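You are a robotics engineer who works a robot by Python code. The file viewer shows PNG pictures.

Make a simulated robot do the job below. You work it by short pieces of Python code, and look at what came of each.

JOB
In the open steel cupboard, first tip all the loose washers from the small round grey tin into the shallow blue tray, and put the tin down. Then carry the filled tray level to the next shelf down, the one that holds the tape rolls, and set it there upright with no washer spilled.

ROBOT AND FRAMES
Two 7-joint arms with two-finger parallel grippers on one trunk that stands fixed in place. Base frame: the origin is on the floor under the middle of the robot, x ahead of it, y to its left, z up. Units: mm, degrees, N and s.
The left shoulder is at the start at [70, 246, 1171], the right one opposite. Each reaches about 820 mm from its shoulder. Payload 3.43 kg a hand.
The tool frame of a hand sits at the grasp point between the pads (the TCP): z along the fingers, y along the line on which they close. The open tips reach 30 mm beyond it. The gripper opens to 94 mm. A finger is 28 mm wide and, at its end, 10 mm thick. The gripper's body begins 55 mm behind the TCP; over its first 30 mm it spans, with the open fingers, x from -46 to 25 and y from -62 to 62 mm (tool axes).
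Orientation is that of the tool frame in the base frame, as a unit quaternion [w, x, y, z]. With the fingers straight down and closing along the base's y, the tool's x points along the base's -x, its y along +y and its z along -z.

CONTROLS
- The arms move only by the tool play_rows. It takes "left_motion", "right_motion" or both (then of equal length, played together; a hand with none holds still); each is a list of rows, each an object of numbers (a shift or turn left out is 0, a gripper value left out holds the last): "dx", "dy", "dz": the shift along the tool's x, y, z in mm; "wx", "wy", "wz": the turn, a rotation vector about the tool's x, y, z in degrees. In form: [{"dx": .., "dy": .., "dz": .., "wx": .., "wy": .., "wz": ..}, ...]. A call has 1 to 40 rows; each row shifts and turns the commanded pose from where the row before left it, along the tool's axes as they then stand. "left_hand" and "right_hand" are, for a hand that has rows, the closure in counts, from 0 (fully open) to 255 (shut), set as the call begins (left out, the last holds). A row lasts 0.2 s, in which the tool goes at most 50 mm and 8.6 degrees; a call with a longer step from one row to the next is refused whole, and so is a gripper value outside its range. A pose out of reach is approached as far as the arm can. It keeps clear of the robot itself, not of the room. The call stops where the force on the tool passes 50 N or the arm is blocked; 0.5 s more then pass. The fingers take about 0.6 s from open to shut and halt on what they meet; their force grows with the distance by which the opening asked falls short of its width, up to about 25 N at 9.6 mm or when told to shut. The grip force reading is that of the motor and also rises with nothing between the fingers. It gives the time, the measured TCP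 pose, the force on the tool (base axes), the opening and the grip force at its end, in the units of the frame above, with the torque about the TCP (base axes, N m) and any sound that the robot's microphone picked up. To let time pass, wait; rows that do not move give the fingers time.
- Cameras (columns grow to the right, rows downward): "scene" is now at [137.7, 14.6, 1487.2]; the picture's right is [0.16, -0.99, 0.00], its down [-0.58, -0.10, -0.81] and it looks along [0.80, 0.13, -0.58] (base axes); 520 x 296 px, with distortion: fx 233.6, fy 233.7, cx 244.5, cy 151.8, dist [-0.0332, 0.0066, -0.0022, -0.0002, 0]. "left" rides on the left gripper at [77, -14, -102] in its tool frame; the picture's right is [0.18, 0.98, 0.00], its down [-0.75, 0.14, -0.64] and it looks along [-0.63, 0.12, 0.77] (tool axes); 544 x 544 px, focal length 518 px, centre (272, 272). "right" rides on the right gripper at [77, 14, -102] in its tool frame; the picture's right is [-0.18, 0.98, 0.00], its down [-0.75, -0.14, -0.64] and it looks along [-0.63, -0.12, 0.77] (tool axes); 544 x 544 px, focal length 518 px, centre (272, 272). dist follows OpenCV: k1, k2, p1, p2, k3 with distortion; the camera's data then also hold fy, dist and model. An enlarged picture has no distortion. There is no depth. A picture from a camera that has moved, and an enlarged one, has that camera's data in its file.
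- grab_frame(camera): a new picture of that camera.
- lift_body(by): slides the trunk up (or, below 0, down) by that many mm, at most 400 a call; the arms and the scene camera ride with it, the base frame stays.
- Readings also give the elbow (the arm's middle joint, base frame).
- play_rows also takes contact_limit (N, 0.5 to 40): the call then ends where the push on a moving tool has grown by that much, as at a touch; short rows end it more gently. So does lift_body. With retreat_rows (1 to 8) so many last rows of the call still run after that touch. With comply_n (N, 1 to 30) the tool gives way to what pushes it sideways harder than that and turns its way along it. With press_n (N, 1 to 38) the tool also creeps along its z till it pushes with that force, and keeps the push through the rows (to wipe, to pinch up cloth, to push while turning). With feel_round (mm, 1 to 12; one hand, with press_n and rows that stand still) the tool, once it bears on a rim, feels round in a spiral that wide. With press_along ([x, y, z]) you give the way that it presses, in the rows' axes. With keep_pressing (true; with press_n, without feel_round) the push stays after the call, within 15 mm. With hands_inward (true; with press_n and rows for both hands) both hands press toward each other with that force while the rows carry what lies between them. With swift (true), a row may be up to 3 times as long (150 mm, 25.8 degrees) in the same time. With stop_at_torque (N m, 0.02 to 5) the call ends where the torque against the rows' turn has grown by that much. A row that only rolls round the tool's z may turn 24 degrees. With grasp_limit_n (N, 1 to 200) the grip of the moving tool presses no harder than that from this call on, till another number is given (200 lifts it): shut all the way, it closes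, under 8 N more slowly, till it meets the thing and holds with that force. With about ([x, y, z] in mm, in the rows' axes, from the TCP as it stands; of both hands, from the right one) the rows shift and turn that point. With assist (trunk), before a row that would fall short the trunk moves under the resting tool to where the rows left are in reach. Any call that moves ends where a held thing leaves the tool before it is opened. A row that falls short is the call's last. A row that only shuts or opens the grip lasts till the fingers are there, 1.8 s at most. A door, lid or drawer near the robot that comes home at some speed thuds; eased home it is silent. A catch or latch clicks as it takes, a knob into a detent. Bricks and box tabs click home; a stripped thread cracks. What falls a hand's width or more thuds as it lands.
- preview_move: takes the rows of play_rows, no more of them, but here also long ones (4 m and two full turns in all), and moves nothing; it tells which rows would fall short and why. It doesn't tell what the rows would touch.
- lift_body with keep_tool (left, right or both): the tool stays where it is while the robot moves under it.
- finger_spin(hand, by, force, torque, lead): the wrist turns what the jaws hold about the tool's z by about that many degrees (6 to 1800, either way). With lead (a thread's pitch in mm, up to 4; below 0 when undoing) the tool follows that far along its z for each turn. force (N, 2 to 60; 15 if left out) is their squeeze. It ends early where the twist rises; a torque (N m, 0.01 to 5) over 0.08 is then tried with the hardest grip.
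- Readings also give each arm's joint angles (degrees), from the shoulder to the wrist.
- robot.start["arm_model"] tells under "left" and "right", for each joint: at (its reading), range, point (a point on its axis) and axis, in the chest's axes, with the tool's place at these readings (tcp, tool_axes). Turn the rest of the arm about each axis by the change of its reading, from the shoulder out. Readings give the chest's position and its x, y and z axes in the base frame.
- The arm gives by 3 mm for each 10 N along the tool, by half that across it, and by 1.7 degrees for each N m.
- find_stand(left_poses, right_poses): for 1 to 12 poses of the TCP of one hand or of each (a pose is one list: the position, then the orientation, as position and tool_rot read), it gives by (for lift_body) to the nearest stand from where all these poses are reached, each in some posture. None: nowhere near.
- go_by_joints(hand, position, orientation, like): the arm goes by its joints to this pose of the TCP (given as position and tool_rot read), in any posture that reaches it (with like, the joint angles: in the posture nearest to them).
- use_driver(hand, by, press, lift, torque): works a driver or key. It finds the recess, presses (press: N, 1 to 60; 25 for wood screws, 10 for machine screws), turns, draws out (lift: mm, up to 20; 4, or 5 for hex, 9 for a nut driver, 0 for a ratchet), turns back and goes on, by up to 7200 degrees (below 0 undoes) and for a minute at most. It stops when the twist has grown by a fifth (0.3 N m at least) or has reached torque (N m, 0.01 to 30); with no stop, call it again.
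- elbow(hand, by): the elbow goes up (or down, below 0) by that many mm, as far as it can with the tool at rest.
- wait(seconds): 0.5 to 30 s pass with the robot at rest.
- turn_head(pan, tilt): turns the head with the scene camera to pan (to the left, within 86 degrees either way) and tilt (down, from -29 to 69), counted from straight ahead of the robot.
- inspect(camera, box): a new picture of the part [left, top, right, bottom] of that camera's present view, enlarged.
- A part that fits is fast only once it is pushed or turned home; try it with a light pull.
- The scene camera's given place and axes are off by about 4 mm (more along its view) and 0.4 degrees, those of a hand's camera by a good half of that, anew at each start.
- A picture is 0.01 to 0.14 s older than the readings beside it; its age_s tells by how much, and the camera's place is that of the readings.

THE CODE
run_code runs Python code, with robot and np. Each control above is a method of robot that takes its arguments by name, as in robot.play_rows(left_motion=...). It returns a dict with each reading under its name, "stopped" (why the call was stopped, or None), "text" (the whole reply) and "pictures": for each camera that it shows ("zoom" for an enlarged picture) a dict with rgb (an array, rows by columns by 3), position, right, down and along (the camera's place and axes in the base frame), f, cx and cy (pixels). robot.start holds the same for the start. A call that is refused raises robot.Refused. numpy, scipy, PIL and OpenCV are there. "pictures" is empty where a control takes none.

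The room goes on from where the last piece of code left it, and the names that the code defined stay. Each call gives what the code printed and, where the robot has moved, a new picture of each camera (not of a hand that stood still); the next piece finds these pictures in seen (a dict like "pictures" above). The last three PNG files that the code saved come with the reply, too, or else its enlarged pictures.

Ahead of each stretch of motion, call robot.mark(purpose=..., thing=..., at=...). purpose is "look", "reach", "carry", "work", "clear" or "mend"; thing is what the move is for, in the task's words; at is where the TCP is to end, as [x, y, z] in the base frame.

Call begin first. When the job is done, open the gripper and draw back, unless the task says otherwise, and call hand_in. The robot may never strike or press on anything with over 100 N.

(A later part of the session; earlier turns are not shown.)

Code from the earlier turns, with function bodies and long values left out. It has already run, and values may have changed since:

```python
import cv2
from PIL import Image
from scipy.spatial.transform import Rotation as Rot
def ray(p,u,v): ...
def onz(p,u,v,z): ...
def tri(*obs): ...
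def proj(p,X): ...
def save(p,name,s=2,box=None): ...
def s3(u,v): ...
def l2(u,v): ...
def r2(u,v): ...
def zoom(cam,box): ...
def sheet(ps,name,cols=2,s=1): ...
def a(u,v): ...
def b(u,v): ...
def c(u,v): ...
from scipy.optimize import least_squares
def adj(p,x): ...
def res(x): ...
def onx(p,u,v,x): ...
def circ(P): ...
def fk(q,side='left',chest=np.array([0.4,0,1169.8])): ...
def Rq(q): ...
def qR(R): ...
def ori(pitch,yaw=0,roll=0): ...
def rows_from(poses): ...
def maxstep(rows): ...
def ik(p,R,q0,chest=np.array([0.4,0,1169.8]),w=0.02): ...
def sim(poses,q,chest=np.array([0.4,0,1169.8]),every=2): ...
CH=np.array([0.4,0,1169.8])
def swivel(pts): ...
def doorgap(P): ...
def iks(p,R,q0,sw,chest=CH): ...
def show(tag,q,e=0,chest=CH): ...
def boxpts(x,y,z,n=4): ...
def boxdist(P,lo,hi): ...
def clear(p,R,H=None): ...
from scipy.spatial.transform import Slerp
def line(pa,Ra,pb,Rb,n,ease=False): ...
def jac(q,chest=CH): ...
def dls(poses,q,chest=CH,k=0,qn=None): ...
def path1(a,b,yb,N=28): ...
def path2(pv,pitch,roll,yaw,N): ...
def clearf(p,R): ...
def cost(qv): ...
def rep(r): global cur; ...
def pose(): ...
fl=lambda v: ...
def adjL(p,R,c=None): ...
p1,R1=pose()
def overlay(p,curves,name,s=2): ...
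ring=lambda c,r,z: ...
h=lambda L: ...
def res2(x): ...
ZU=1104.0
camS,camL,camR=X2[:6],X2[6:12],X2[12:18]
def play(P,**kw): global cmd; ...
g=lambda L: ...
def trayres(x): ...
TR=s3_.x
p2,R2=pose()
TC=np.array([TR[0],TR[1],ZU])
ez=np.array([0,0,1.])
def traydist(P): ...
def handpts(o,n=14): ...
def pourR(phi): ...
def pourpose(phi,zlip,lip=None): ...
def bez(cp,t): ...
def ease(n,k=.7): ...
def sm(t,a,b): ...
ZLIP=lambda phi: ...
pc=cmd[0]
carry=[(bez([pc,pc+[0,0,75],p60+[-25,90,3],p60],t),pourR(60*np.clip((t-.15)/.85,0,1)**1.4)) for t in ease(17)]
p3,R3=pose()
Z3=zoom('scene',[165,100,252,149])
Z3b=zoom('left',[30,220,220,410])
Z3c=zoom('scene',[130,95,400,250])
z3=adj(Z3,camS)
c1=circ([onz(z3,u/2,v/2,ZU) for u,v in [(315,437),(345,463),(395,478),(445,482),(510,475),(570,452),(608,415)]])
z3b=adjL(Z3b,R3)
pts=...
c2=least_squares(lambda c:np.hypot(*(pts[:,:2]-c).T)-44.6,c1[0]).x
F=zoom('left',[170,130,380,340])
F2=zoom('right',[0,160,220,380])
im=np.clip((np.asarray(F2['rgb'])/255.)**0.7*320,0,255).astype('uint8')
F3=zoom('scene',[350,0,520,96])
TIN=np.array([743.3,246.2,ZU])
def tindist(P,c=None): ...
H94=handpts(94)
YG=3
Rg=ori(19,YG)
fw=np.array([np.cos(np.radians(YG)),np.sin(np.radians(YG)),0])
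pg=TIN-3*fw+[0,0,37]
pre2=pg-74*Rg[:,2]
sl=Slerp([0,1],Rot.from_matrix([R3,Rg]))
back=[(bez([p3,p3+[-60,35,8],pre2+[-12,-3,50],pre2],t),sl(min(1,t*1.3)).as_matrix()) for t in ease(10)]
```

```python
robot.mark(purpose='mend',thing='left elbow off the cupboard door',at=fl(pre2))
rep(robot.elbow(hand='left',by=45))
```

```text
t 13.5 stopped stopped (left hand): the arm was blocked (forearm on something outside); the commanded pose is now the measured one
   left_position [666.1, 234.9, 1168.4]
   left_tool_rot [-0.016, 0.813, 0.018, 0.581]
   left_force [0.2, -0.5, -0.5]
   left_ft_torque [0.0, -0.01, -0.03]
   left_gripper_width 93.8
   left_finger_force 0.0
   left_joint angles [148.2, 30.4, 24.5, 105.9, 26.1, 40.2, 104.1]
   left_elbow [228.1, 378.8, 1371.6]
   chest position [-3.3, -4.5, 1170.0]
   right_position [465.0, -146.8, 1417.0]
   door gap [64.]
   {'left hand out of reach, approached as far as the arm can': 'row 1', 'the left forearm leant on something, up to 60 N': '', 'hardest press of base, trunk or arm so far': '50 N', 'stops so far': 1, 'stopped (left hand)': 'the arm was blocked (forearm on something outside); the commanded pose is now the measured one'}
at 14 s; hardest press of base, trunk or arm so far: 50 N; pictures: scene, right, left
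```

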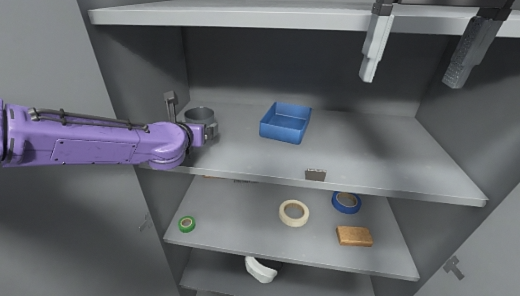

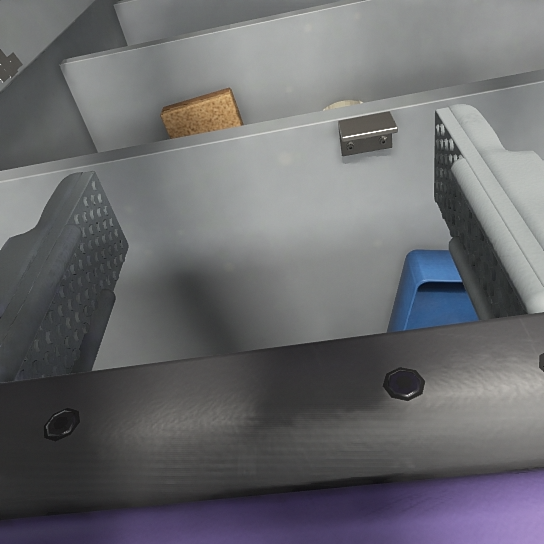

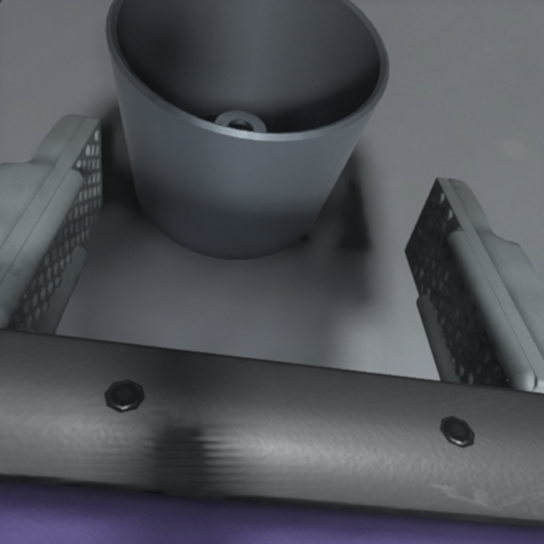

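```python
print(cur['text'])
robot.mark(purpose='look',thing='left elbow and the cupboard door',at=fl(pose()[0]))
rep(robot.turn_head(pan=55,tilt=22))
S4=robot.grab_frame(camera='scene')['pictures']['scene']; save(S4,'s.png',3)
```

```text
time: 13.5
left_position: [666.1, 234.9, 1168.4]
left_tool_rot: [-0.016, 0.813, 0.018, 0.581]
left_force: [0.2, -0.5, -0.5]
left_ft_torque: [0.0, -0.01, -0.03]
left_gripper_width: 93.8
left_finger_force: 0.0
left_joint angles: [148.2, 30.4, 24.5, 105.9, 26.1, 40.2, 104.1]
left_elbow: [228.1, 378.8, 1371.6]
left hand out of reach, approached as far as the arm can: row 1
right_position: [465.0, -146.8, 1417.0]
right_tool_rot: [0.002, -0.001, 1.0, 0.004]
right_force: [0.4, 1.5, 0.1]
right_ft_torque: [-0.05, 0.02, 0.01]
right_gripper_width: 93.8
right_finger_force: 0.1
right_joint angles: [159.8, -0.7, 23.7, 44.7, 103.9, 157.2, 131.0]
right_elbow: [195.3, -230.1, 1433.7]
the left forearm leant on something, up to 60 N
trunk travel left (down, up): [-750.0, 90.0]
chest position: [-3.3, -4.5, 1170.0]
chest axes: [[1.0, 0.0001, 0.0029], [-0.0001, 1.0, 0.0056], [-0.0029, -0.0056, 1.0]]
head pan, tilt: [9.4, 35.7]
hardest press of base, trunk or arm so far: 50 N
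stops so far: 1
stopped (left hand): the arm was blocked (forearm on something outside); the commanded pose is now the measured one
t 15.0 stopped None
   left_position [666.8, 235.5, 1169.0]
   left_tool_rot [-0.016, 0.813, 0.018, 0.581]
   left_force [0.4, 0.6, -0.5]
   left_ft_torque [-0.03, -0.01, -0.01]
   left_gripper_width 93.8
   left_finger_force 0.1
   left_joint angles [148.2, 30.3, 24.6, 105.9, 26.3, 40.2, 104.0]
   left_elbow [230.7, 383.0, 1371.2]
   chest position [-3.3, -4.2, 1170.3]
   right_position [465.1, -146.6, 1417.2]
   door gap [59.]
   {'the left forearm leant on something, up to 37 N': '', 'hardest press of base, trunk or arm so far': '50 N', 'stops so far': 1}
at 15 s; hardest press of base, trunk or arm so far: 50 N; pictures: scene, s.png
```

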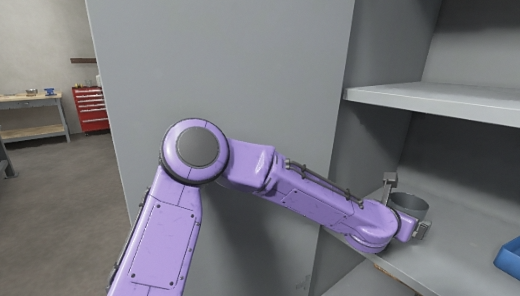

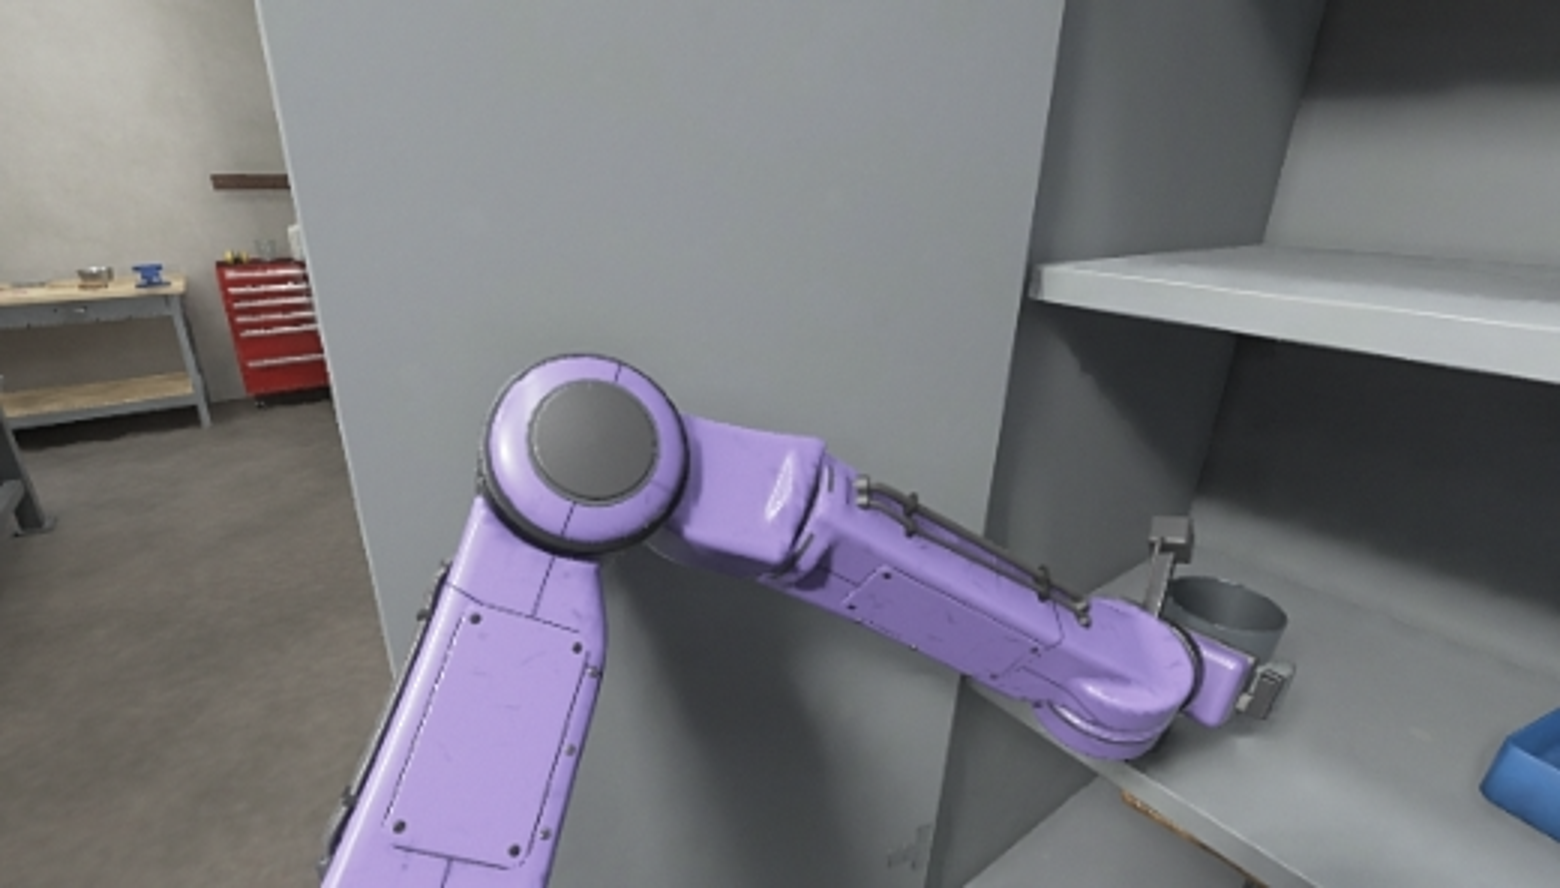

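```python
qA=np.array([155.2,15.4,11.3,107.8,27.9,34.3,124.0]);qB=np.array([142.2,13.4,12.3,91.4,29.4,30.1,124.2]);qC=np.array([136.2,7.6,23.4,71.2,60.2,26.9,69.5]);qD=np.array([147.4,32.1,26,105.9,26.1,41.2,101.6]);qE=np.array(cur['left_joint angles'])
for n_,q in zip('ABCDE',(qA,qB,qC,qD,qE)): show(n_,q)
PA=line(p1,R1,p2,R2,6); PB=carry[:10]; PC=back
show('mn A->B',dls(PA,qA)[-1]); show('mn B->C',dls(PB,qB)[-1]); show('mn C->D',dls(PC,qC)[-1])
p4,R4=fk(qE)[:2]
for nm,dp,dr in [('y-15',[0,-15,0],[0,0,0]),('x+15',[15,0,0],[0,0,0]),('z+15',[0,0,15],[0,0,0]),('roll+5',[0,0,0],[5,0,0]),('pitch+5',[0,0,0],[0,5,0]),('yaw+5',[0,0,0],[0,0,5])]:
    show(nm,dls(line(p4,R4,p4+dp,Rot.from_rotvec(np.radians(dr)).as_matrix()@R4,3),qE)[-1])
s4=S4
for u,v in [(258,0),(330,370),(392,660)]:
    o,d=ray(s4,u/3,v/3); t_=((362+0.268*(538-o[0]))-o[1])/(d[1]+0.268*d[0]); print(o+d*t_)
```

```text
A [155.  15.  11. 108.  28.  34. 124.] tcp [ 660.  261. 1163.] el [ 214.  318. 1412.] wr [ 483.  236. 1228.] sw 19 door [127.] err 0
B [142.  13.  12.  91.  29.  30. 124.] tcp [ 725.  269. 1141.] el [ 267.  307. 1376.] wr [ 548.  243. 1205.] sw 18 door [123.] err 0
C [136.   8.  23.  71.  60.  27.  70.] tcp [ 778.  183. 1215.] el [ 290.  273. 1359.] wr [ 597.  170. 1273.] sw 22 door [150.] err 0
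D [147.  32.  26. 106.  26.  41. 102.] tcp [ 670.  242. 1166.] el [ 229.  389. 1368.] wr [ 491.  233. 1228.] sw 40 door [54.] err 0
E [148.  30.  25. 106.  26.  40. 104.] tcp [ 670.  240. 1166.] el [ 228.  382. 1373.] wr [ 491.  231. 1228.] sw 38 door [61.] err 0
mn A->B [142.  13.  12.  91.  30.  30. 124.] tcp [ 726.  269. 1141.] el [ 267.  307. 1375.] wr [ 549.  242. 1205.] sw 18 door [123.] err 0
mn B->C [140. -14.  -6.  71.  67.   4. 107.] tcp [ 778.  186. 1216.] el [ 274.  178. 1366.] wr [ 598.  174. 1275.] sw -15 door [246.] err 0
mn C->D [147.  32.  26. 106.  26.  41. 102.] tcp [ 670.  242. 1165.] el [ 229.  389. 1368.] wr [ 491.  233. 1227.] sw 40 door [54.] err 0
y-15 [148.  28.  26. 106.  27.  42. 104.] tcp [ 670.  225. 1166.] el [ 233.  372. 1376.] wr [ 491.  216. 1228.] sw 37 door [69.] err 0
x+15 [146.  29.  25. 102.  28.  38. 104.] tcp [ 685.  240. 1166.] el [ 238.  376. 1370.] wr [ 506.  231. 1228.] sw 37 door [65.] err 0
z+15 [150.  30.  24. 105.  30.  39. 102.] tcp [ 670.  240. 1181.] el [ 222.  379. 1380.] wr [ 491.  231. 1243.] sw 37 door [66.] err 0
roll+5 [149.  28.  23. 106.  27.  41. 102.] tcp [ 670.  240. 1166.] el [ 229.  370. 1380.] wr [ 491.  226. 1227.] sw 35 door [72.] err 0
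pitch+5 [150.  27.  23. 104.  40.  35.  97.] tcp [ 670.  240. 1166.] el [ 225.  368. 1385.] wr [ 497.  231. 1243.] sw 34 door [76.] err 0
yaw+5 [148.  27.  25. 105.  29.  45. 104.] tcp [ 670.  240. 1166.] el [ 233.  365. 1380.] wr [ 492.  216. 1228.] sw 35 door [76.] err 0
[ 131.44  470.96 1581.69]
[ 129.51  471.48 1418.26]
[ 128.13  471.85 1237.41]
at 15 s; hardest press of base, trunk or arm so far: 50 N; pictures: none, as the robot has not moved
```

```python
def elb(P,q=None,chest=CH,pr=True):
    Q=dls(P,np.array(cur['left_joint angles']) if q is None else q,chest)
    g_=[round(doorgap(fk(x,chest=chest)[2][3])[0]) for x in Q]
    if pr: print('gaps',g_,'\n qmin',np.min(Q,0).round(),'qmax',np.max(Q,0).round(),'end',Q[-1].round(),'sw',round(swivel(fk(Q[-1],chest=chest)[2])))
    return min(g_),Q
YG=10; Rg=ori(19,YG); fw=np.array([np.cos(np.radians(YG)),np.sin(np.radians(YG)),0]); pg=TIN-3*fw+[0,0,37]
pre3=pg-70*Rg[:,2]
p4,R4=pose(); P=line(p4,R4,pre3,Rg,4); print(pre3,[round(tindist(H94@R.T+p)) for p,R in P]); m,Q=elb(P)
elb(line(pre3,Rg,pg,Rg,4),Q[-1])
robot.mark(purpose='mend',thing='left elbow off the door, hand in line with the tin',at=fl(pre3))
r=play(P)
```

```text
[ 675.16  234.19 1163.79] [15, 15, 15, 15, 15]
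gaps [70, 75, 81, 87] 
 qmin [147.  24.  25. 104.  28.  43. 104.] qmax [148.  28.  25. 106.  31.  48. 104.] end [147.  24.  25. 104.  31.  48. 104.] sw 33
gaps [87, 87, 88, 90] 
 qmin [135.  21.  26.  87.  31.  41. 103.] qmax [144.  23.  27. 100.  33.  46. 104.] end [135.  21.  27.  87.  33.  41. 103.] sw 33
t 16.6 stopped None
   left_position [678.7, 238.3, 1159.6]
   left_tool_rot [-0.05, 0.811, 0.073, 0.579]
   left_force [1.2, 0.1, 0.4]
   left_ft_torque [0.0, 0.02, 0.02]
   left_gripper_width 93.8
   left_finger_force 0.1
   left_joint angles [145.9, 24.7, 25.2, 103.0, 30.5, 47.6, 104.0]
   left_elbow [245.1, 355.0, 1377.0]
   chest position [-0.6, -0.4, 1169.5]
   right_position [468.5, -140.9, 1415.0]
   door gap [83.]
   {"left joints allow a turn about the tool's z of": [130.0, -150.0], 'the left forearm leant on something, up to 24 N': '', 'hardest press of base, trunk or arm so far': '50 N', 'stops so far': 1}
   off [ 3.54  4.11 -4.19] [-0.19 -0.07  0.15]
at 17 s; hardest press of base, trunk or arm so far: 50 N; pictures: scene, right, left
```

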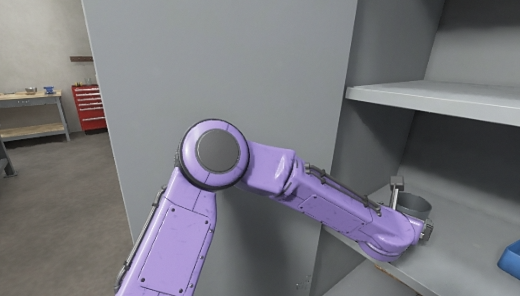

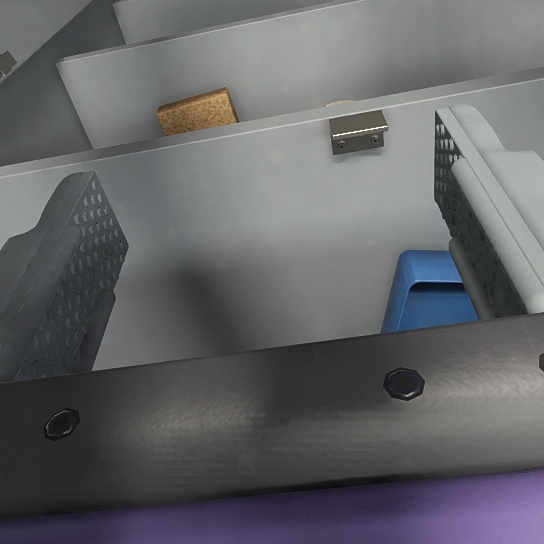

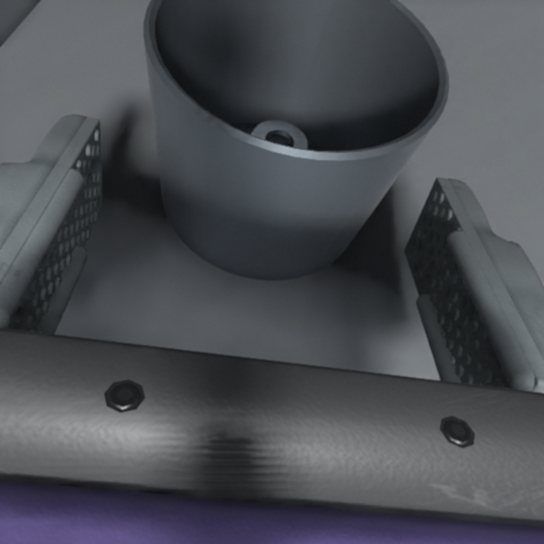

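```python
robot.mark(purpose='look',thing='tin and tray on the shelf',at=fl(pose()[0]))
rep(robot.turn_head(pan=12,tilt=36))
L5=robot.grab_frame(camera='left')['pictures']['left']; p5,R5=pose(); l5=adjL(L5,R5)
overlay(l5,[(ring(TIN,44.6,ZU+71.5),(255,0,0)),(ring(TIN,39.5,ZU),(0,255,0))],'l.png')
print(R5.T@(pg-p5))
```

```text
t 18.1 stopped None
   left_position [678.7, 238.4, 1159.5]
   left_tool_rot [-0.05, 0.811, 0.073, 0.579]
   left_force [-0.2, -0.4, 0.2]
   left_ft_torque [0.0, 0.03, -0.02]
   left_gripper_width 93.8
   left_finger_force 0.0
   left_joint angles [145.9, 24.7, 25.2, 103.0, 30.5, 47.5, 104.0]
   left_elbow [245.1, 355.0, 1377.0]
   chest position [-0.4, -0.3, 1169.5]
   right_position [468.9, -140.7, 1415.0]
   door gap [83.]
   {'hardest press of base, trunk or arm so far': '50 N', 'stops so far': 1}
[ 2.63  3.63 64.62]
at 18 s; hardest press of base, trunk or arm so far: 50 N; pictures: scene, l.png
```

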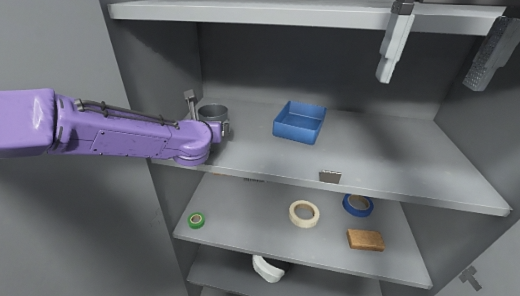

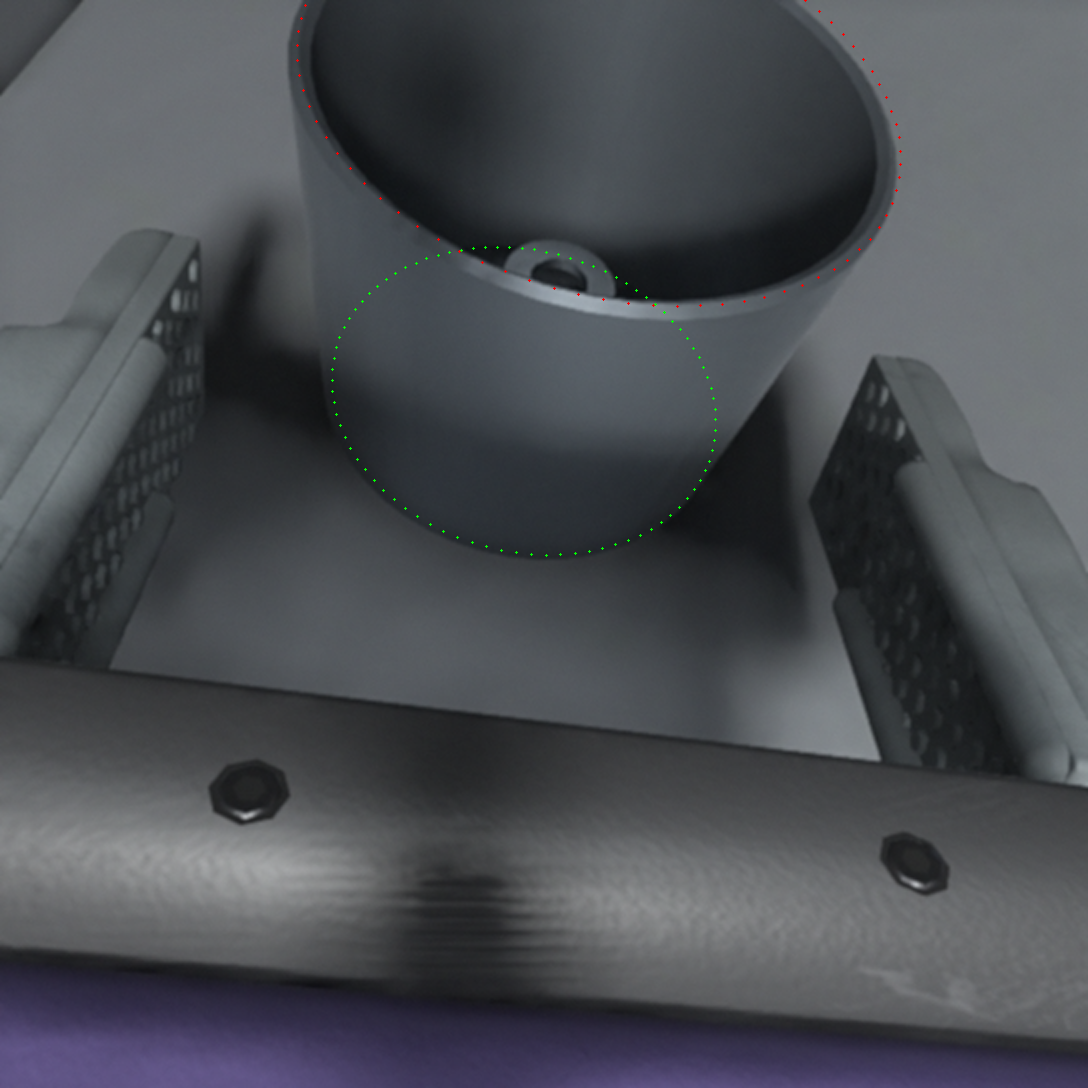

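```python
tp=np.array([onz(l5,u,v,ZU+71.5) for u,v in h([(300,0),(288,55),(303,125),(360,200),(440,260),(540,300),(670,320),(770,306),(850,265),(888,215),(897,165),(880,95),(840,38),(797,0)])])
bt=np.array([onz(l5,u,v,ZU) for u,v in h([(335,430),(380,497),(450,540),(540,558),(620,546),(680,510),(708,473)])])
c=least_squares(lambda c:np.r_[np.hypot(*(tp[:,:2]-c).T)-44.7,np.hypot(*(bt[:,:2]-c).T)-39.5],TIN[:2]).x; print(c,circ(tp),circ(bt))
assert np.linalg.norm(c-TIN[:2])<3
TIN=np.r_[c,ZU]; pg=TIN-3*fw+[0,0,36.5]
P=[(bez([p5,pg-48*Rg[:,2],pg-25*Rg[:,2],pg],t),R5 if t==0 else Rg) for t in ease(6)]
m,Q=elb(P); assert m>76
robot.mark(purpose='reach',thing='small round grey tin',at=fl(pg))
r=play(P,left_hand=0)
La=robot.grab_frame(camera='left')['pictures']['left']
rep(robot.play_rows(left_motion=[{},{},{}],left_hand=255))
Lb=robot.grab_frame(camera='left')['pictures']['left']
sheet([La,Lb],'a.png',s=1.4)
```

```text
[741.36 246.53] (array([741.16, 246.63]), np.float64(44.93061799396665)) (array([743.38, 246.68]), np.float64(40.64086107847055))
gaps [83, 84, 85, 87, 88, 88] 
 qmin [135.  21.  25.  87.  30.  41. 103.] qmax [145.  24.  27. 102.  33.  47. 104.] end [135.  21.  27.  87.  33.  41. 103.] sw 33
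t 19.8 stopped None
   left_position [737.5, 246.5, 1140.0]
   left_tool_rot [-0.05, 0.811, 0.072, 0.578]
   left_force [0.0, -0.3, 0.3]
   left_ft_torque [0.0, 0.0, 0.0]
   left_gripper_width 93.8
   left_finger_force 0.1
   left_joint angles [134.8, 21.8, 27.4, 87.5, 32.7, 41.6, 102.2]
   left_elbow [283.9, 342.6, 1342.9]
   chest position [-0.5, -0.4, 1169.5]
   right_position [468.7, -140.9, 1415.0]
   door gap [85.]
   {"left joints allow a turn about the tool's z of": [140.0, -150.0], 'hardest press of base, trunk or arm so far': '50 N', 'stops so far': 1}
   off [-0.9   0.49 -0.5 ] [-0.13  0.03  0.06]
t 20.8 stopped None
   left_position [737.2, 246.5, 1139.9]
   left_tool_rot [-0.05, 0.812, 0.072, 0.578]
   left_force [-0.3, -0.9, -0.2]
   left_ft_torque [0.01, 0.02, 0.02]
   left_gripper_width 89.5
   left_finger_force 24.9
   left_joint angles [134.8, 21.9, 27.5, 87.6, 32.5, 41.6, 102.3]
   left_elbow [283.9, 342.6, 1342.9]
   chest position [-0.6, -0.4, 1169.5]
   right_position [468.6, -140.9, 1415.0]
   door gap [85.]
   {'left_mean force': [0.39, 0.01, 0.51], 'right_mean force': [0.23, -0.17, -0.09], "left joints allow a turn about the tool's z of": [140.0, -150.0], 'hardest press of base, trunk or arm so far': '50 N', 'stops so far': 1}
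a.png 544 544
at 21 s; hardest press of base, trunk or arm so far: 50 N; pictures: scene, left, a.png
```

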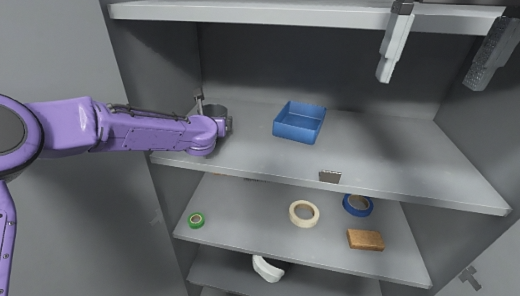

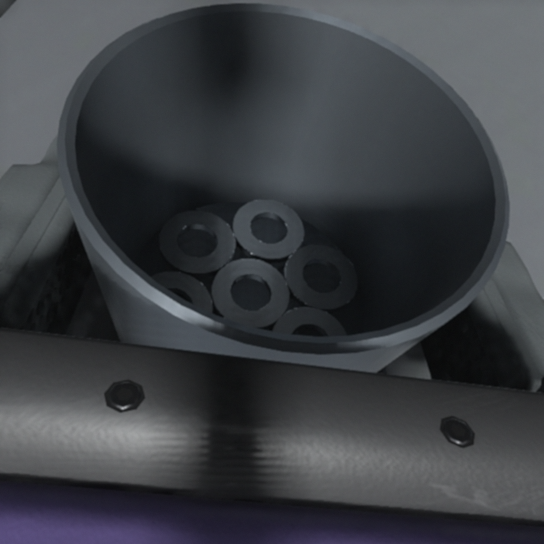

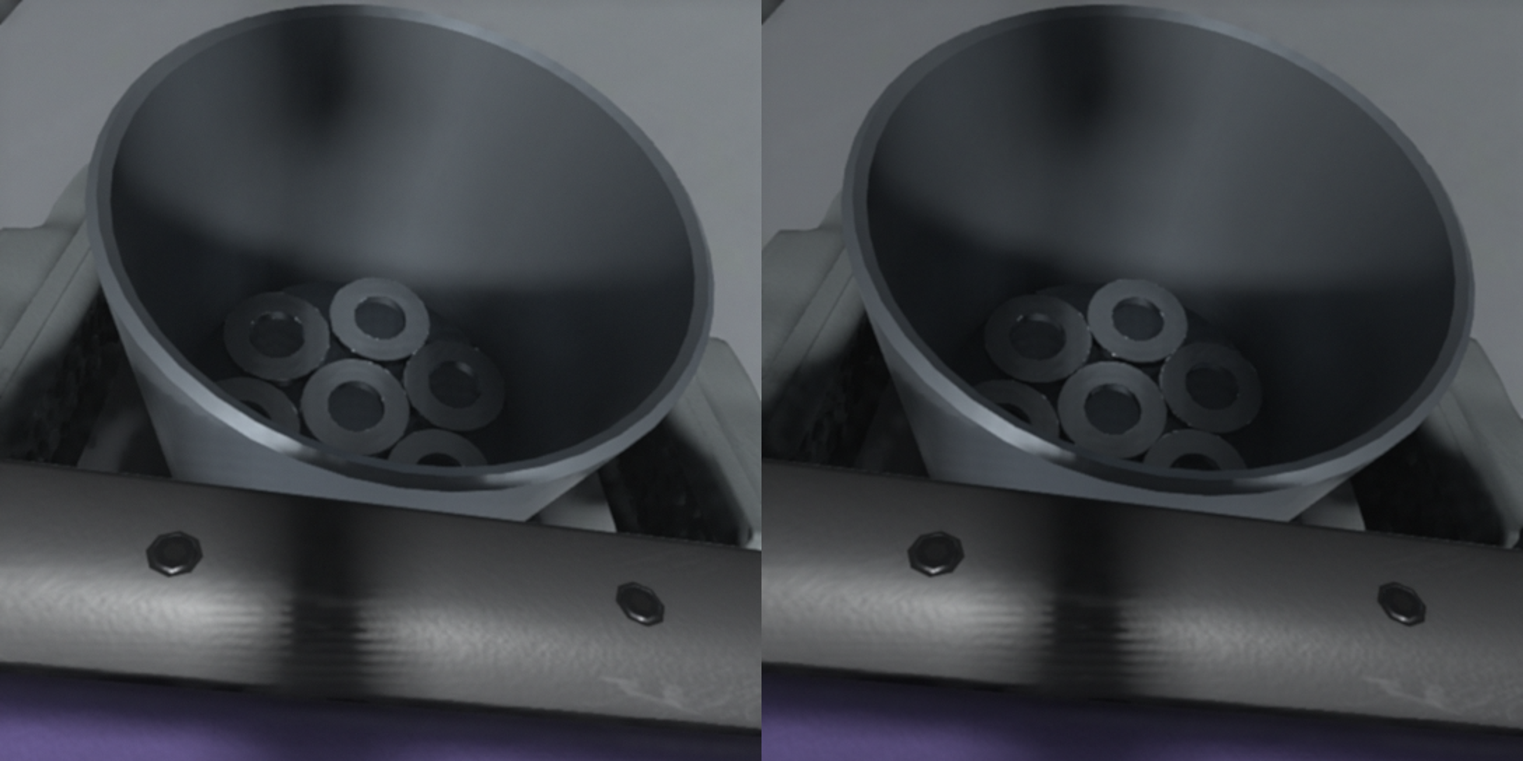

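```python
pG,RG=pose(); pcG=cmd[0].copy()
robot.mark(purpose='carry',thing='small round grey tin',at=fl(pcG+[0,0,12]))
P=line(pcG,Rg,pcG+[0,0,12],Rg,3); r=play(P+[P[-1]]*3)
Lc=robot.grab_frame(camera='left')['pictures']['left']
sheet([Lb,Lc],'a.png',s=1.4)
```

```text
t 22.2 stopped None
   left_position [739.1, 246.3, 1153.0]
   left_tool_rot [-0.05, 0.812, 0.072, 0.578]
   left_force [-0.4, 0.1, -1.0]
   left_ft_torque [0.0, -0.01, 0.04]
   left_gripper_width 89.5
   left_finger_force 25.3
   left_joint angles [136.3, 21.1, 26.7, 87.0, 35.7, 40.3, 100.9]
   left_elbow [279.4, 337.0, 1350.2]
   chest position [-0.2, -0.2, 1169.3]
   right_position [468.5, -140.6, 1415.8]
   door gap [91.]
   {'left_mean force': [-0.2, 0.27, -1.19], 'right_mean force': [-0.24, -0.03, -0.05], "left joints allow a turn about the tool's z of": [140.0, -150.0], 'hardest press of base, trunk or arm so far': '50 N', 'stops so far': 1}
   off [0.7  0.29 0.5 ] [-0.14  0.1   0.05]
a.png 544 544
at 22 s; hardest press of base, trunk or arm so far: 50 N; pictures: scene, left, a.png
```

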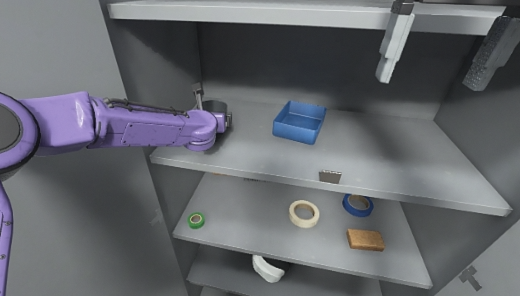

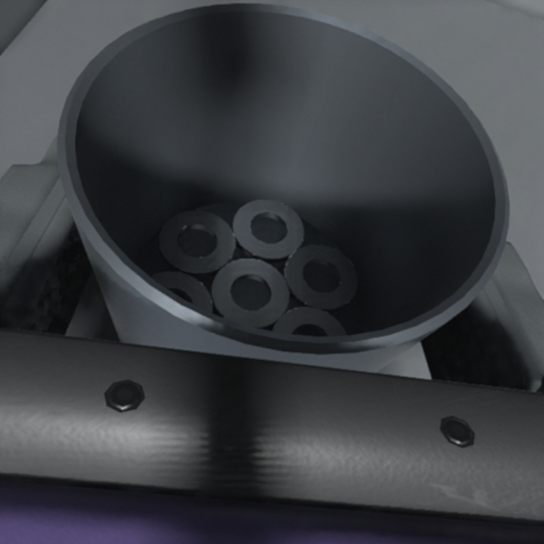

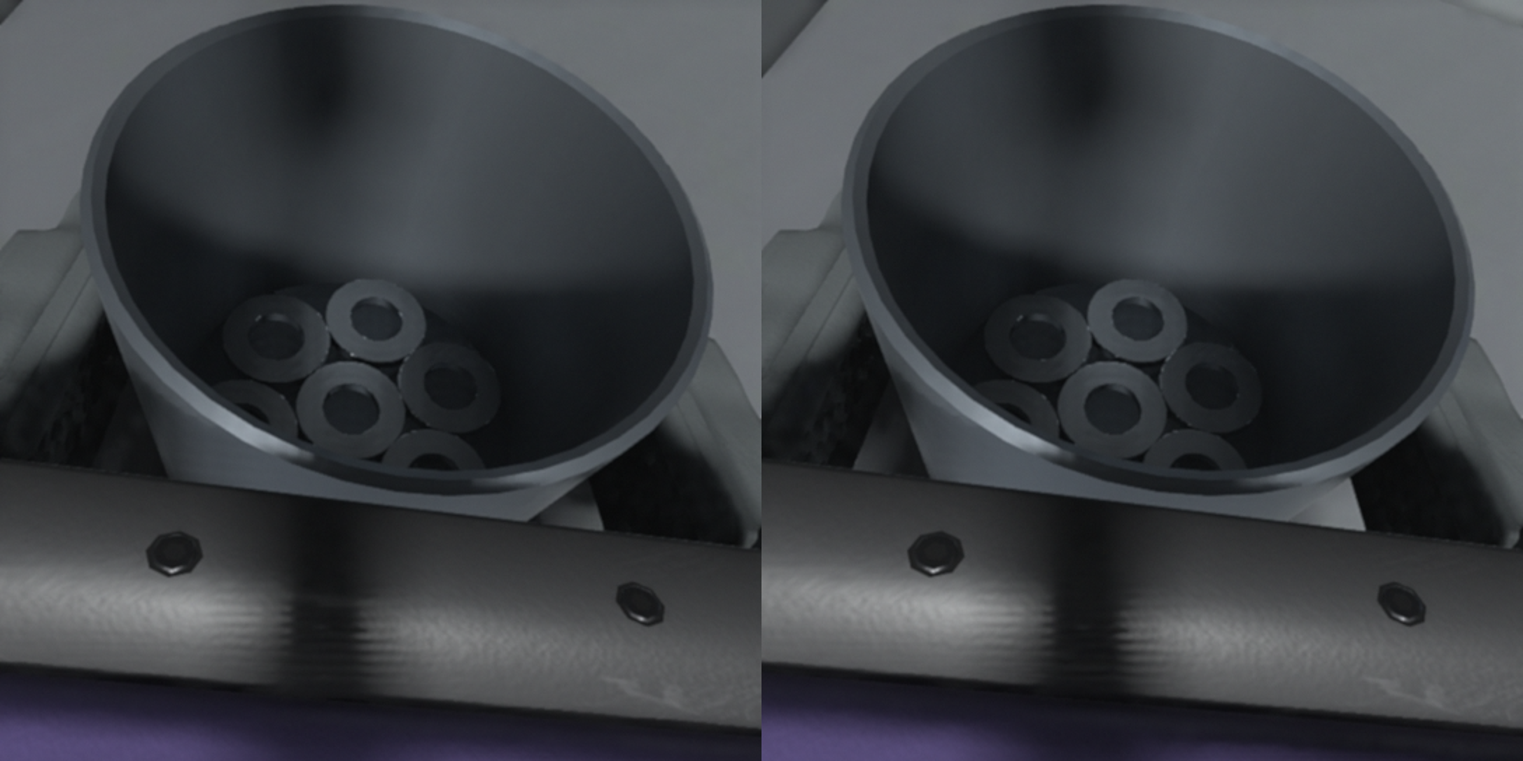

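```python
tinW=np.vstack([ring(TIN,39.5+5.3*t,ZU+71.5*t) for t in np.linspace(0,1,10)]); tinT=(tinW-pG)@RG; rimT=tinT[-90:]; uT=RG.T@ez
H89=handpts(89.5); HT=np.vstack([H89,tinT])
def pourR(phi): return ori(np.interp(phi,[0,70,100,150],[19,14,11,7]),np.interp(phi,[0,70],[2,-4]),phi)
ZLIP=lambda phi:np.interp(phi,[60,70,80,90,100,110,120,130,140,150],[104,96,88,80,72,65,59,53,49,47])
p60,R60=pourpose(60,ZLIP(60)); pc=cmd[0]
def carrypose(t):
    phi=60*np.clip((t-.35)/.65,0,1)**1.3
    return bez([pc,pc+[8,-35,35],p60+[-25,80,0],p60],t),Rot.from_euler('z',8*(1-sm(t,0,.7)),degrees=True).as_matrix()@pourR(phi)
c1_=[carrypose(.45*t) for t in ease(7)]; c2_=[carrypose(.45+.55*t) for t in ease(13,.5)]
pour=[pourpose(f,ZLIP(f)) for f in np.linspace(60,150,19)]
allp=c1_+c2_[1:]+pour[1:]
print(c1_[-1][0],maxstep(rows_from(allp)),[round(traydist(HT@R.T+p)) for p,R in allp])
m,Q=elb(allp); print(np.array(Q)[::3].round())
print(robot.preview_move(left_motion=rows_from(allp))['text'])
```

```text
[ 775.18  179.33 1198.69] (np.float64(21.769589587449214), np.float64(6.676530677180647)) [117, 115, 108, 96, 81, 70, 63, 60, 58, 55, 51, 46, 40, 34, 27, 21, 16, 13, 12, 11, 11, 10, 9, 10, 10, 10, 10, 10, 9, 9, 8, 8, 8, 8, 8, 8, 9, 10, 11]
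gaps [92, 97, 103, 112, 121, 128, 131, 134, 138, 144, 151, 160, 169, 179, 188, 195, 202, 208, 213, 217, 218, 219, 221, 223, 225, 227, 230, 232, 235, 238, 241, 244, 247, 251, 255, 259, 263, 267] 
 qmin [113. -19.  13.  29.  36.  23. -47.] qmax [136.  21.  35.  87.  88.  40. 101.] end [120. -19.  13.  41.  66.  24. -47.] sw 2
[[136.  21.  27.  87.  36.  40. 101.]
 [135.  16.  29.  80.  46.  37.  94.]
 [133.  12.  30.  73.  54.  32.  83.]
 [132.   9.  29.  68.  59.  29.  75.]
 [128.   3.  28.  58.  70.  25.  53.]
 [121.  -3.  30.  44.  82.  25.  21.]
 [115.  -7.  34.  33.  87.  27.  -2.]
 [113.  -8.  35.  29.  88.  26. -17.]
 [114. -10.  32.  29.  85.  25. -26.]
 [114. -11.  28.  30.  82.  24. -33.]
 [115. -13.  24.  32.  78.  24. -39.]
 [117. -16.  20.  35.  73.  23. -43.]
 [119. -18.  15.  39.  68.  24. -46.]]
every row is in reach
at 22 s; hardest press of base, trunk or arm so far: 50 N; pictures: scene
```

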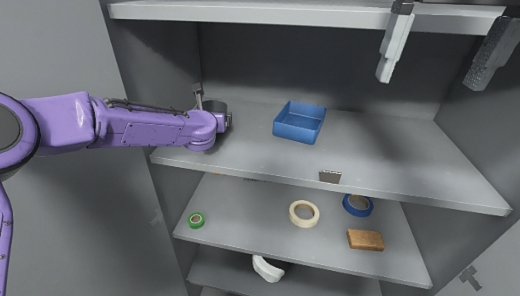

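```python
def slip(Pa,Pb,box=(50,150,520,350)):
    g_=lambda p:cv2.cvtColor(np.asarray(p['rgb']).astype('uint8'),cv2.COLOR_RGB2GRAY).astype('float32')
    e=lambda p:cv2.Laplacian(cv2.GaussianBlur(g_(p),(0,0),2),cv2.CV_32F)
    A_,B_=e(Pa),e(Pb); x0,y0,x1,y1=box
    r_=cv2.matchTemplate(B_[y0-20:y1+20,x0-20:x1+20],A_[y0:y1,x0:x1],cv2.TM_CCOEFF_NORMED); _,v,_,loc=cv2.minMaxLoc(r_); return np.array(loc)-20,v
robot.mark(purpose='carry',thing='small round grey tin',at=fl(p60))
r=play(c1_)
Ld=robot.grab_frame(camera='left')['pictures']['left']; d,v=slip(Lc,Ld,(150,190,370,320)); print(d,v)
if r['stopped'] is None and abs(cur['left_gripper_width']-89.5)<.8 and np.abs(d).max()<=3 and v>.4:
    r=play(c2_)
```

```text
t 24.0 stopped None
   left_position [776.4, 180.6, 1197.9]
   left_tool_rot [-0.041, 0.814, -0.01, 0.579]
   left_force [0.4, -0.8, -1.5]
   left_ft_torque [0.01, 0.03, 0.04]
   left_gripper_width 89.5
   left_finger_force 24.8
   left_joint angles [133.0, 12.4, 30.3, 72.2, 54.9, 31.5, 82.2]
   left_elbow [295.6, 295.6, 1347.5]
   chest position [-0.2, -0.3, 1169.3]
   right_position [468.5, -140.7, 1415.8]
   door gap [127.]
   {"left joints allow a turn about the tool's z of": [150.0, -160.0], 'hardest press of base, trunk or arm so far': '50 N', 'stops so far': 1}
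   off [ 1.22  1.27 -0.79] [-0.51  0.36 -0.37]
[0 0] 0.8683927059173584
t 27.1 stopped None
   left_position [836.8, 61.6, 1228.7]
   left_tool_rot [-0.289, 0.675, -0.416, 0.536]
   left_force [0.3, -0.8, -1.4]
   left_ft_torque [0.01, 0.0, 0.02]
   left_gripper_width 89.4
   left_finger_force 25.2
   left_joint angles [114.0, -7.2, 35.8, 30.1, 87.3, 27.5, -7.7]
   left_elbow [339.9, 193.9, 1266.3]
   chest position [-0.2, -0.5, 1169.3]
   right_position [468.5, -141.0, 1415.8]
   door gap [214.]
   {"left joints allow a turn about the tool's z of": [160.0, -180.0], 'hardest press of base, trunk or arm so far': '50 N', 'stops so far': 1}
   off [-0.06  1.64  1.2 ] [-0.01  0.24 -0.16]
at 27 s; hardest press of base, trunk or arm so far: 50 N; pictures: scene, left
```

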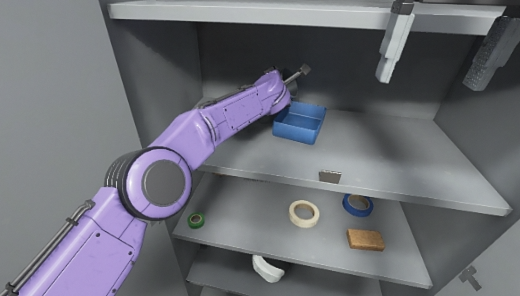

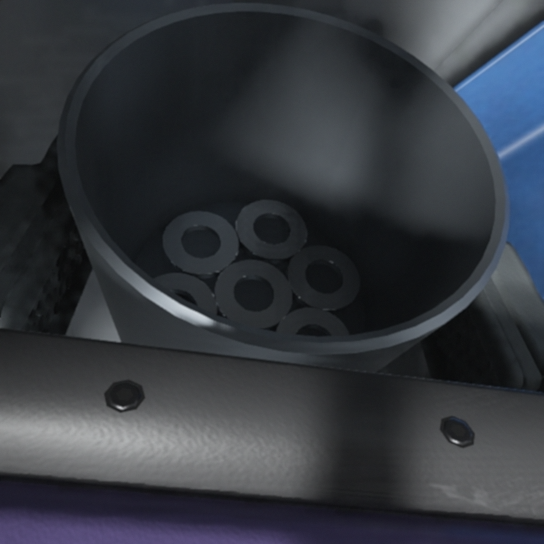

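```python
def traylines(c,ya,zs=(2,48)):
    e1=np.array([np.cos(np.radians(ya)),np.sin(np.radians(ya)),0]); e2=np.array([-e1[1],e1[0],0]); o=[]
    for z in zs:
        for t in np.linspace(-1,1,40):
            for s_ in(-1,1): o+=[c+e1*TR[3]*t+e2*TR[4]*s_+ez*z,c+e1*TR[3]*s_+e2*TR[4]*t+ez*z]
    return np.array(o)
p6,R6=pose(); overlay(adjL(seen['left'],R6),[(traylines(TC,TR[2]),(255,0,0)),(rimT@R6.T+p6,(0,255,0))],'l.png')
save(zoom('scene',[250,60,350,150]),'a.png',2)
```

```text
at 27 s; hardest press of base, trunk or arm so far: 50 N; pictures: l.png, a.png
```

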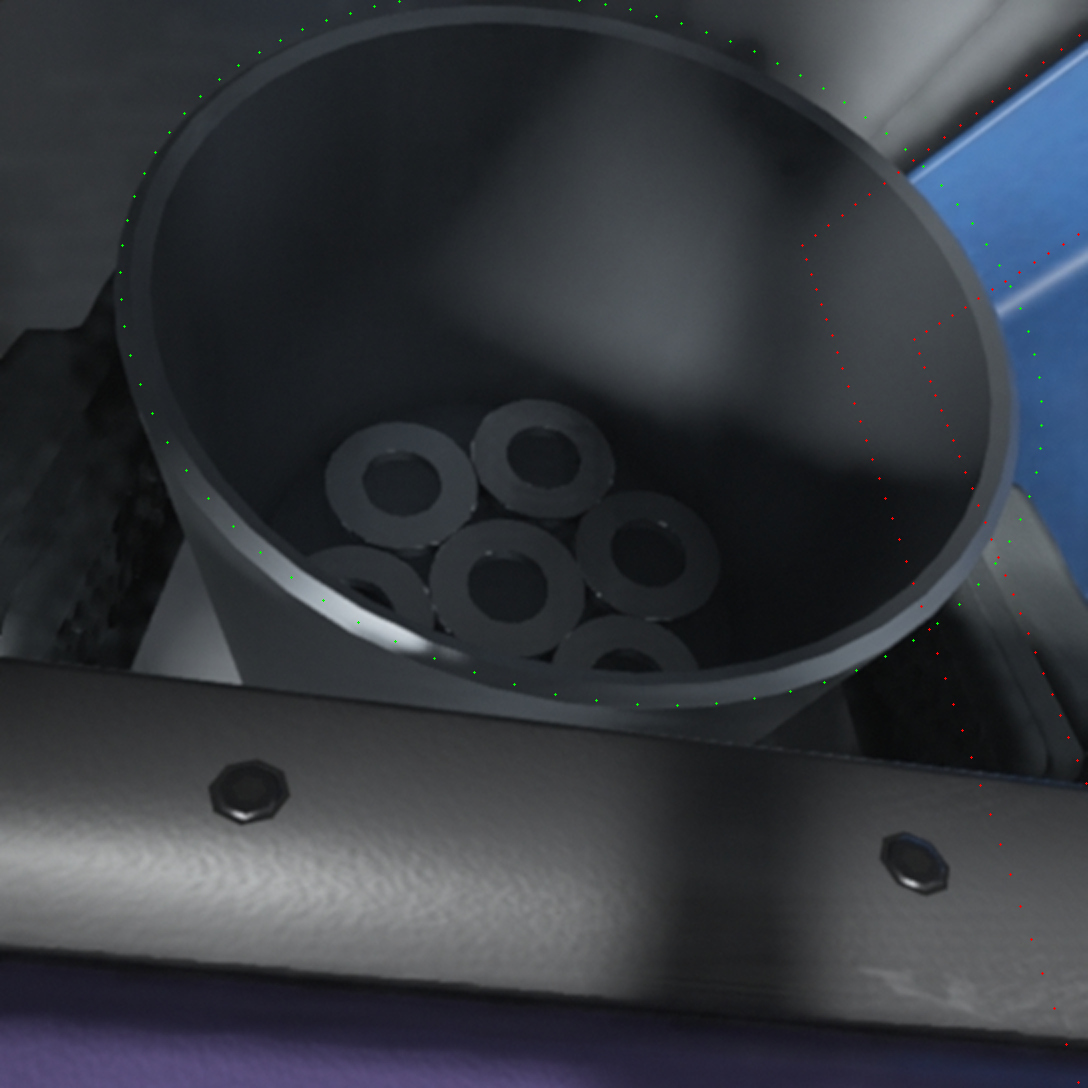

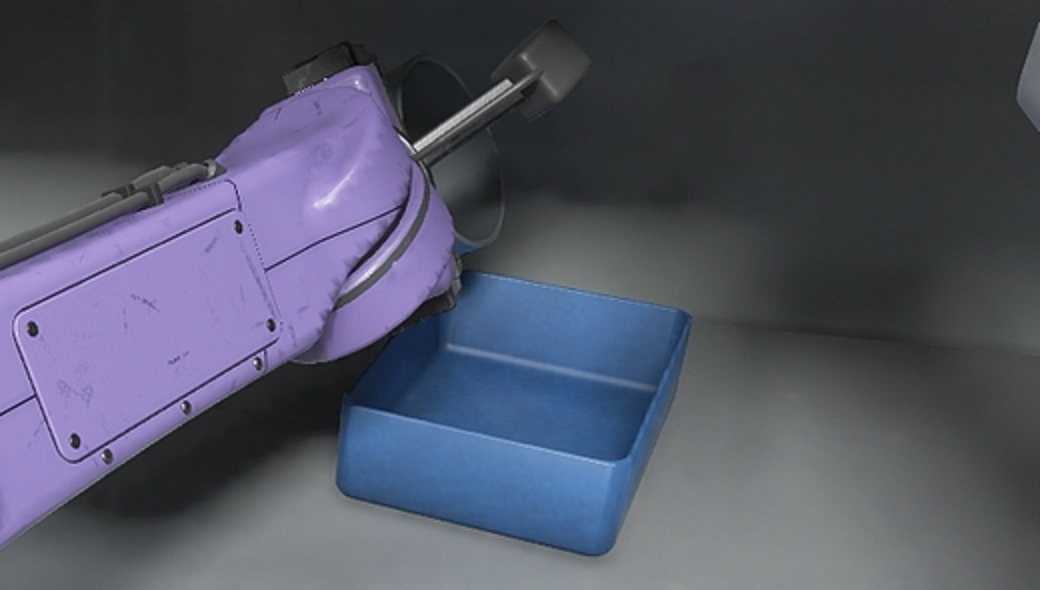

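```python
phis=np.r_[60,63,68,74,80,np.linspace(85,138,17),140]
pour=[pourpose(f,ZLIP(f)) for f in phis]
robot.mark(purpose='work',thing='tip the washers from the tin into the blue tray',at=fl(pour[-1][0]))
r=play(pour+[pour[-1]]*2)
p7,R7=pose()
save(zoom('scene',[250,70,350,160]),'a.png',2)
```

```text
t 32.1 stopped None
   left_position [819.4, 5.2, 1211.7]
   left_tool_rot [0.608, -0.234, 0.717, -0.248]
   left_force [0.2, -0.6, -1.5]
   left_ft_torque [0.01, -0.02, -0.01]
   left_gripper_width 89.4
   left_finger_force 25.1
   left_joint angles [117.4, -15.3, 22.1, 38.1, 64.9, 25.1, -47.0]
   left_elbow [325.5, 156.1, 1274.1]
   chest position [-0.2, -0.2, 1169.6]
   right_position [468.5, -140.7, 1415.8]
   door gap [254.]
   {'left_mean force': [0.13, -0.25, -0.77], 'right_mean force': [0.13, -0.28, 0.29], "left joints allow a turn about the tool's z of": [110.0, -280.0], 'hardest press of base, trunk or arm so far': '50 N', 'stops so far': 1}
   off [ 0.45  1.24 -0.38] [-0.25  0.13 -0.08]
at 32 s; hardest press of base, trunk or arm so far: 50 N; pictures: scene, left, a.png
```

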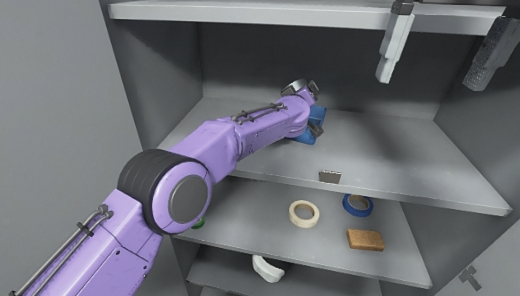

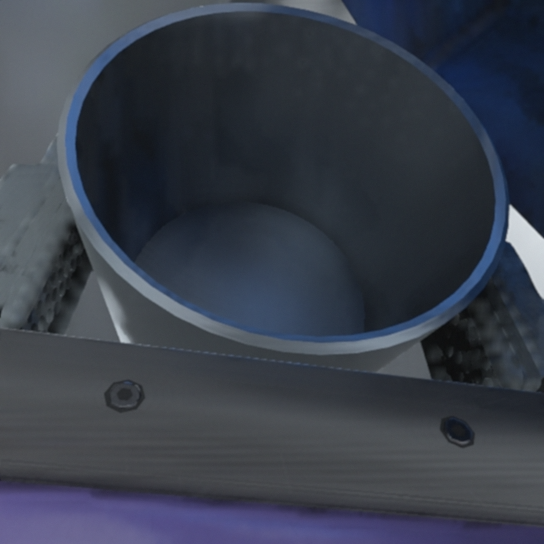

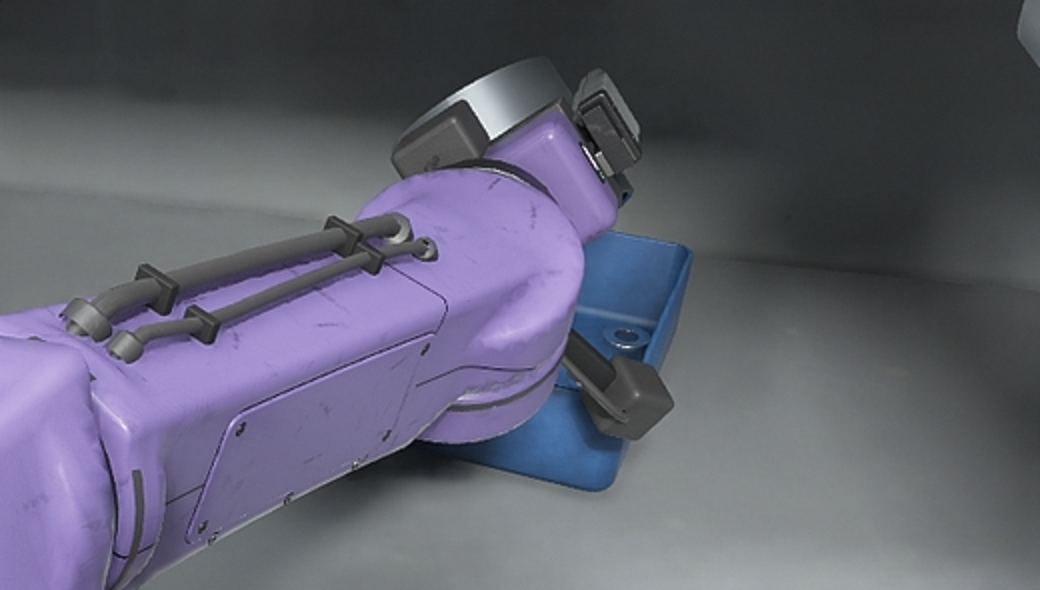

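```python
b1=[pourpose(f,ZLIP(f)+4*np.sin(np.pi*(140-f)/80)) for f in np.r_[140,136,130,np.linspace(122.5,60,9)]]+[carrypose(t) for t in [.935,.87,.80,.73,.66,.59,.52,.46,.42,.40]]
b2=[(bez([b1[-1][0],b1[-1][0]+[-16,30,-14],pcG+[0,0,25],pcG+[0,0,-.3]],t),Slerp([0,1],Rot.from_matrix([b1[-1][1],Rg]))(min(1,t*1.4)).as_matrix()) for t in [0,.08,.22,.4,.58,.74,.86,.94,.98,1]]
print(maxstep(rows_from(b1+b2[1:])),min(traydist(HT@R.T+p) for p,R in b1)); m,Q=elb(b1+b2[1:]); assert m>76
robot.mark(purpose='carry',thing='small round grey tin',at=fl(pcG))
r=play(b1)
m,Q=elb(b2)
if r['stopped'] is None and m>76:
    r=play(b2+[b2[-1]])
save(zoom('scene',[260,95,347,150]),'a.png',2)
```

```text
(np.float64(17.96309686085556), np.float64(8.025096642655319)) 8.62419945552881
gaps [249, 245, 240, 235, 231, 227, 224, 220, 217, 214, 213, 198, 185, 173, 160, 147, 135, 123, 113, 108, 105, 101, 93, 85, 79, 75, 71, 70, 69, 69] 
 qmin [112. -15.  23.  28.  30.  25. -47.] qmax [133.  26.  40.  87.  82.  45.  96.] end [132.  26.  33.  87.  30.  45.  96.] sw 41
Traceback (most recent call last):
  File "code36", line 4, in <module>
    print(maxstep(rows_from(b1+b2[1:])),min(traydist(HT@R.T+p) for p,R in b1)); m,Q=elb(b1+b2[1:]); assert m>76
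                                                                                                           ^^^^
AssertionError
at 32 s; hardest press of base, trunk or arm so far: 50 N; pictures: none, as the robot has not moved
```

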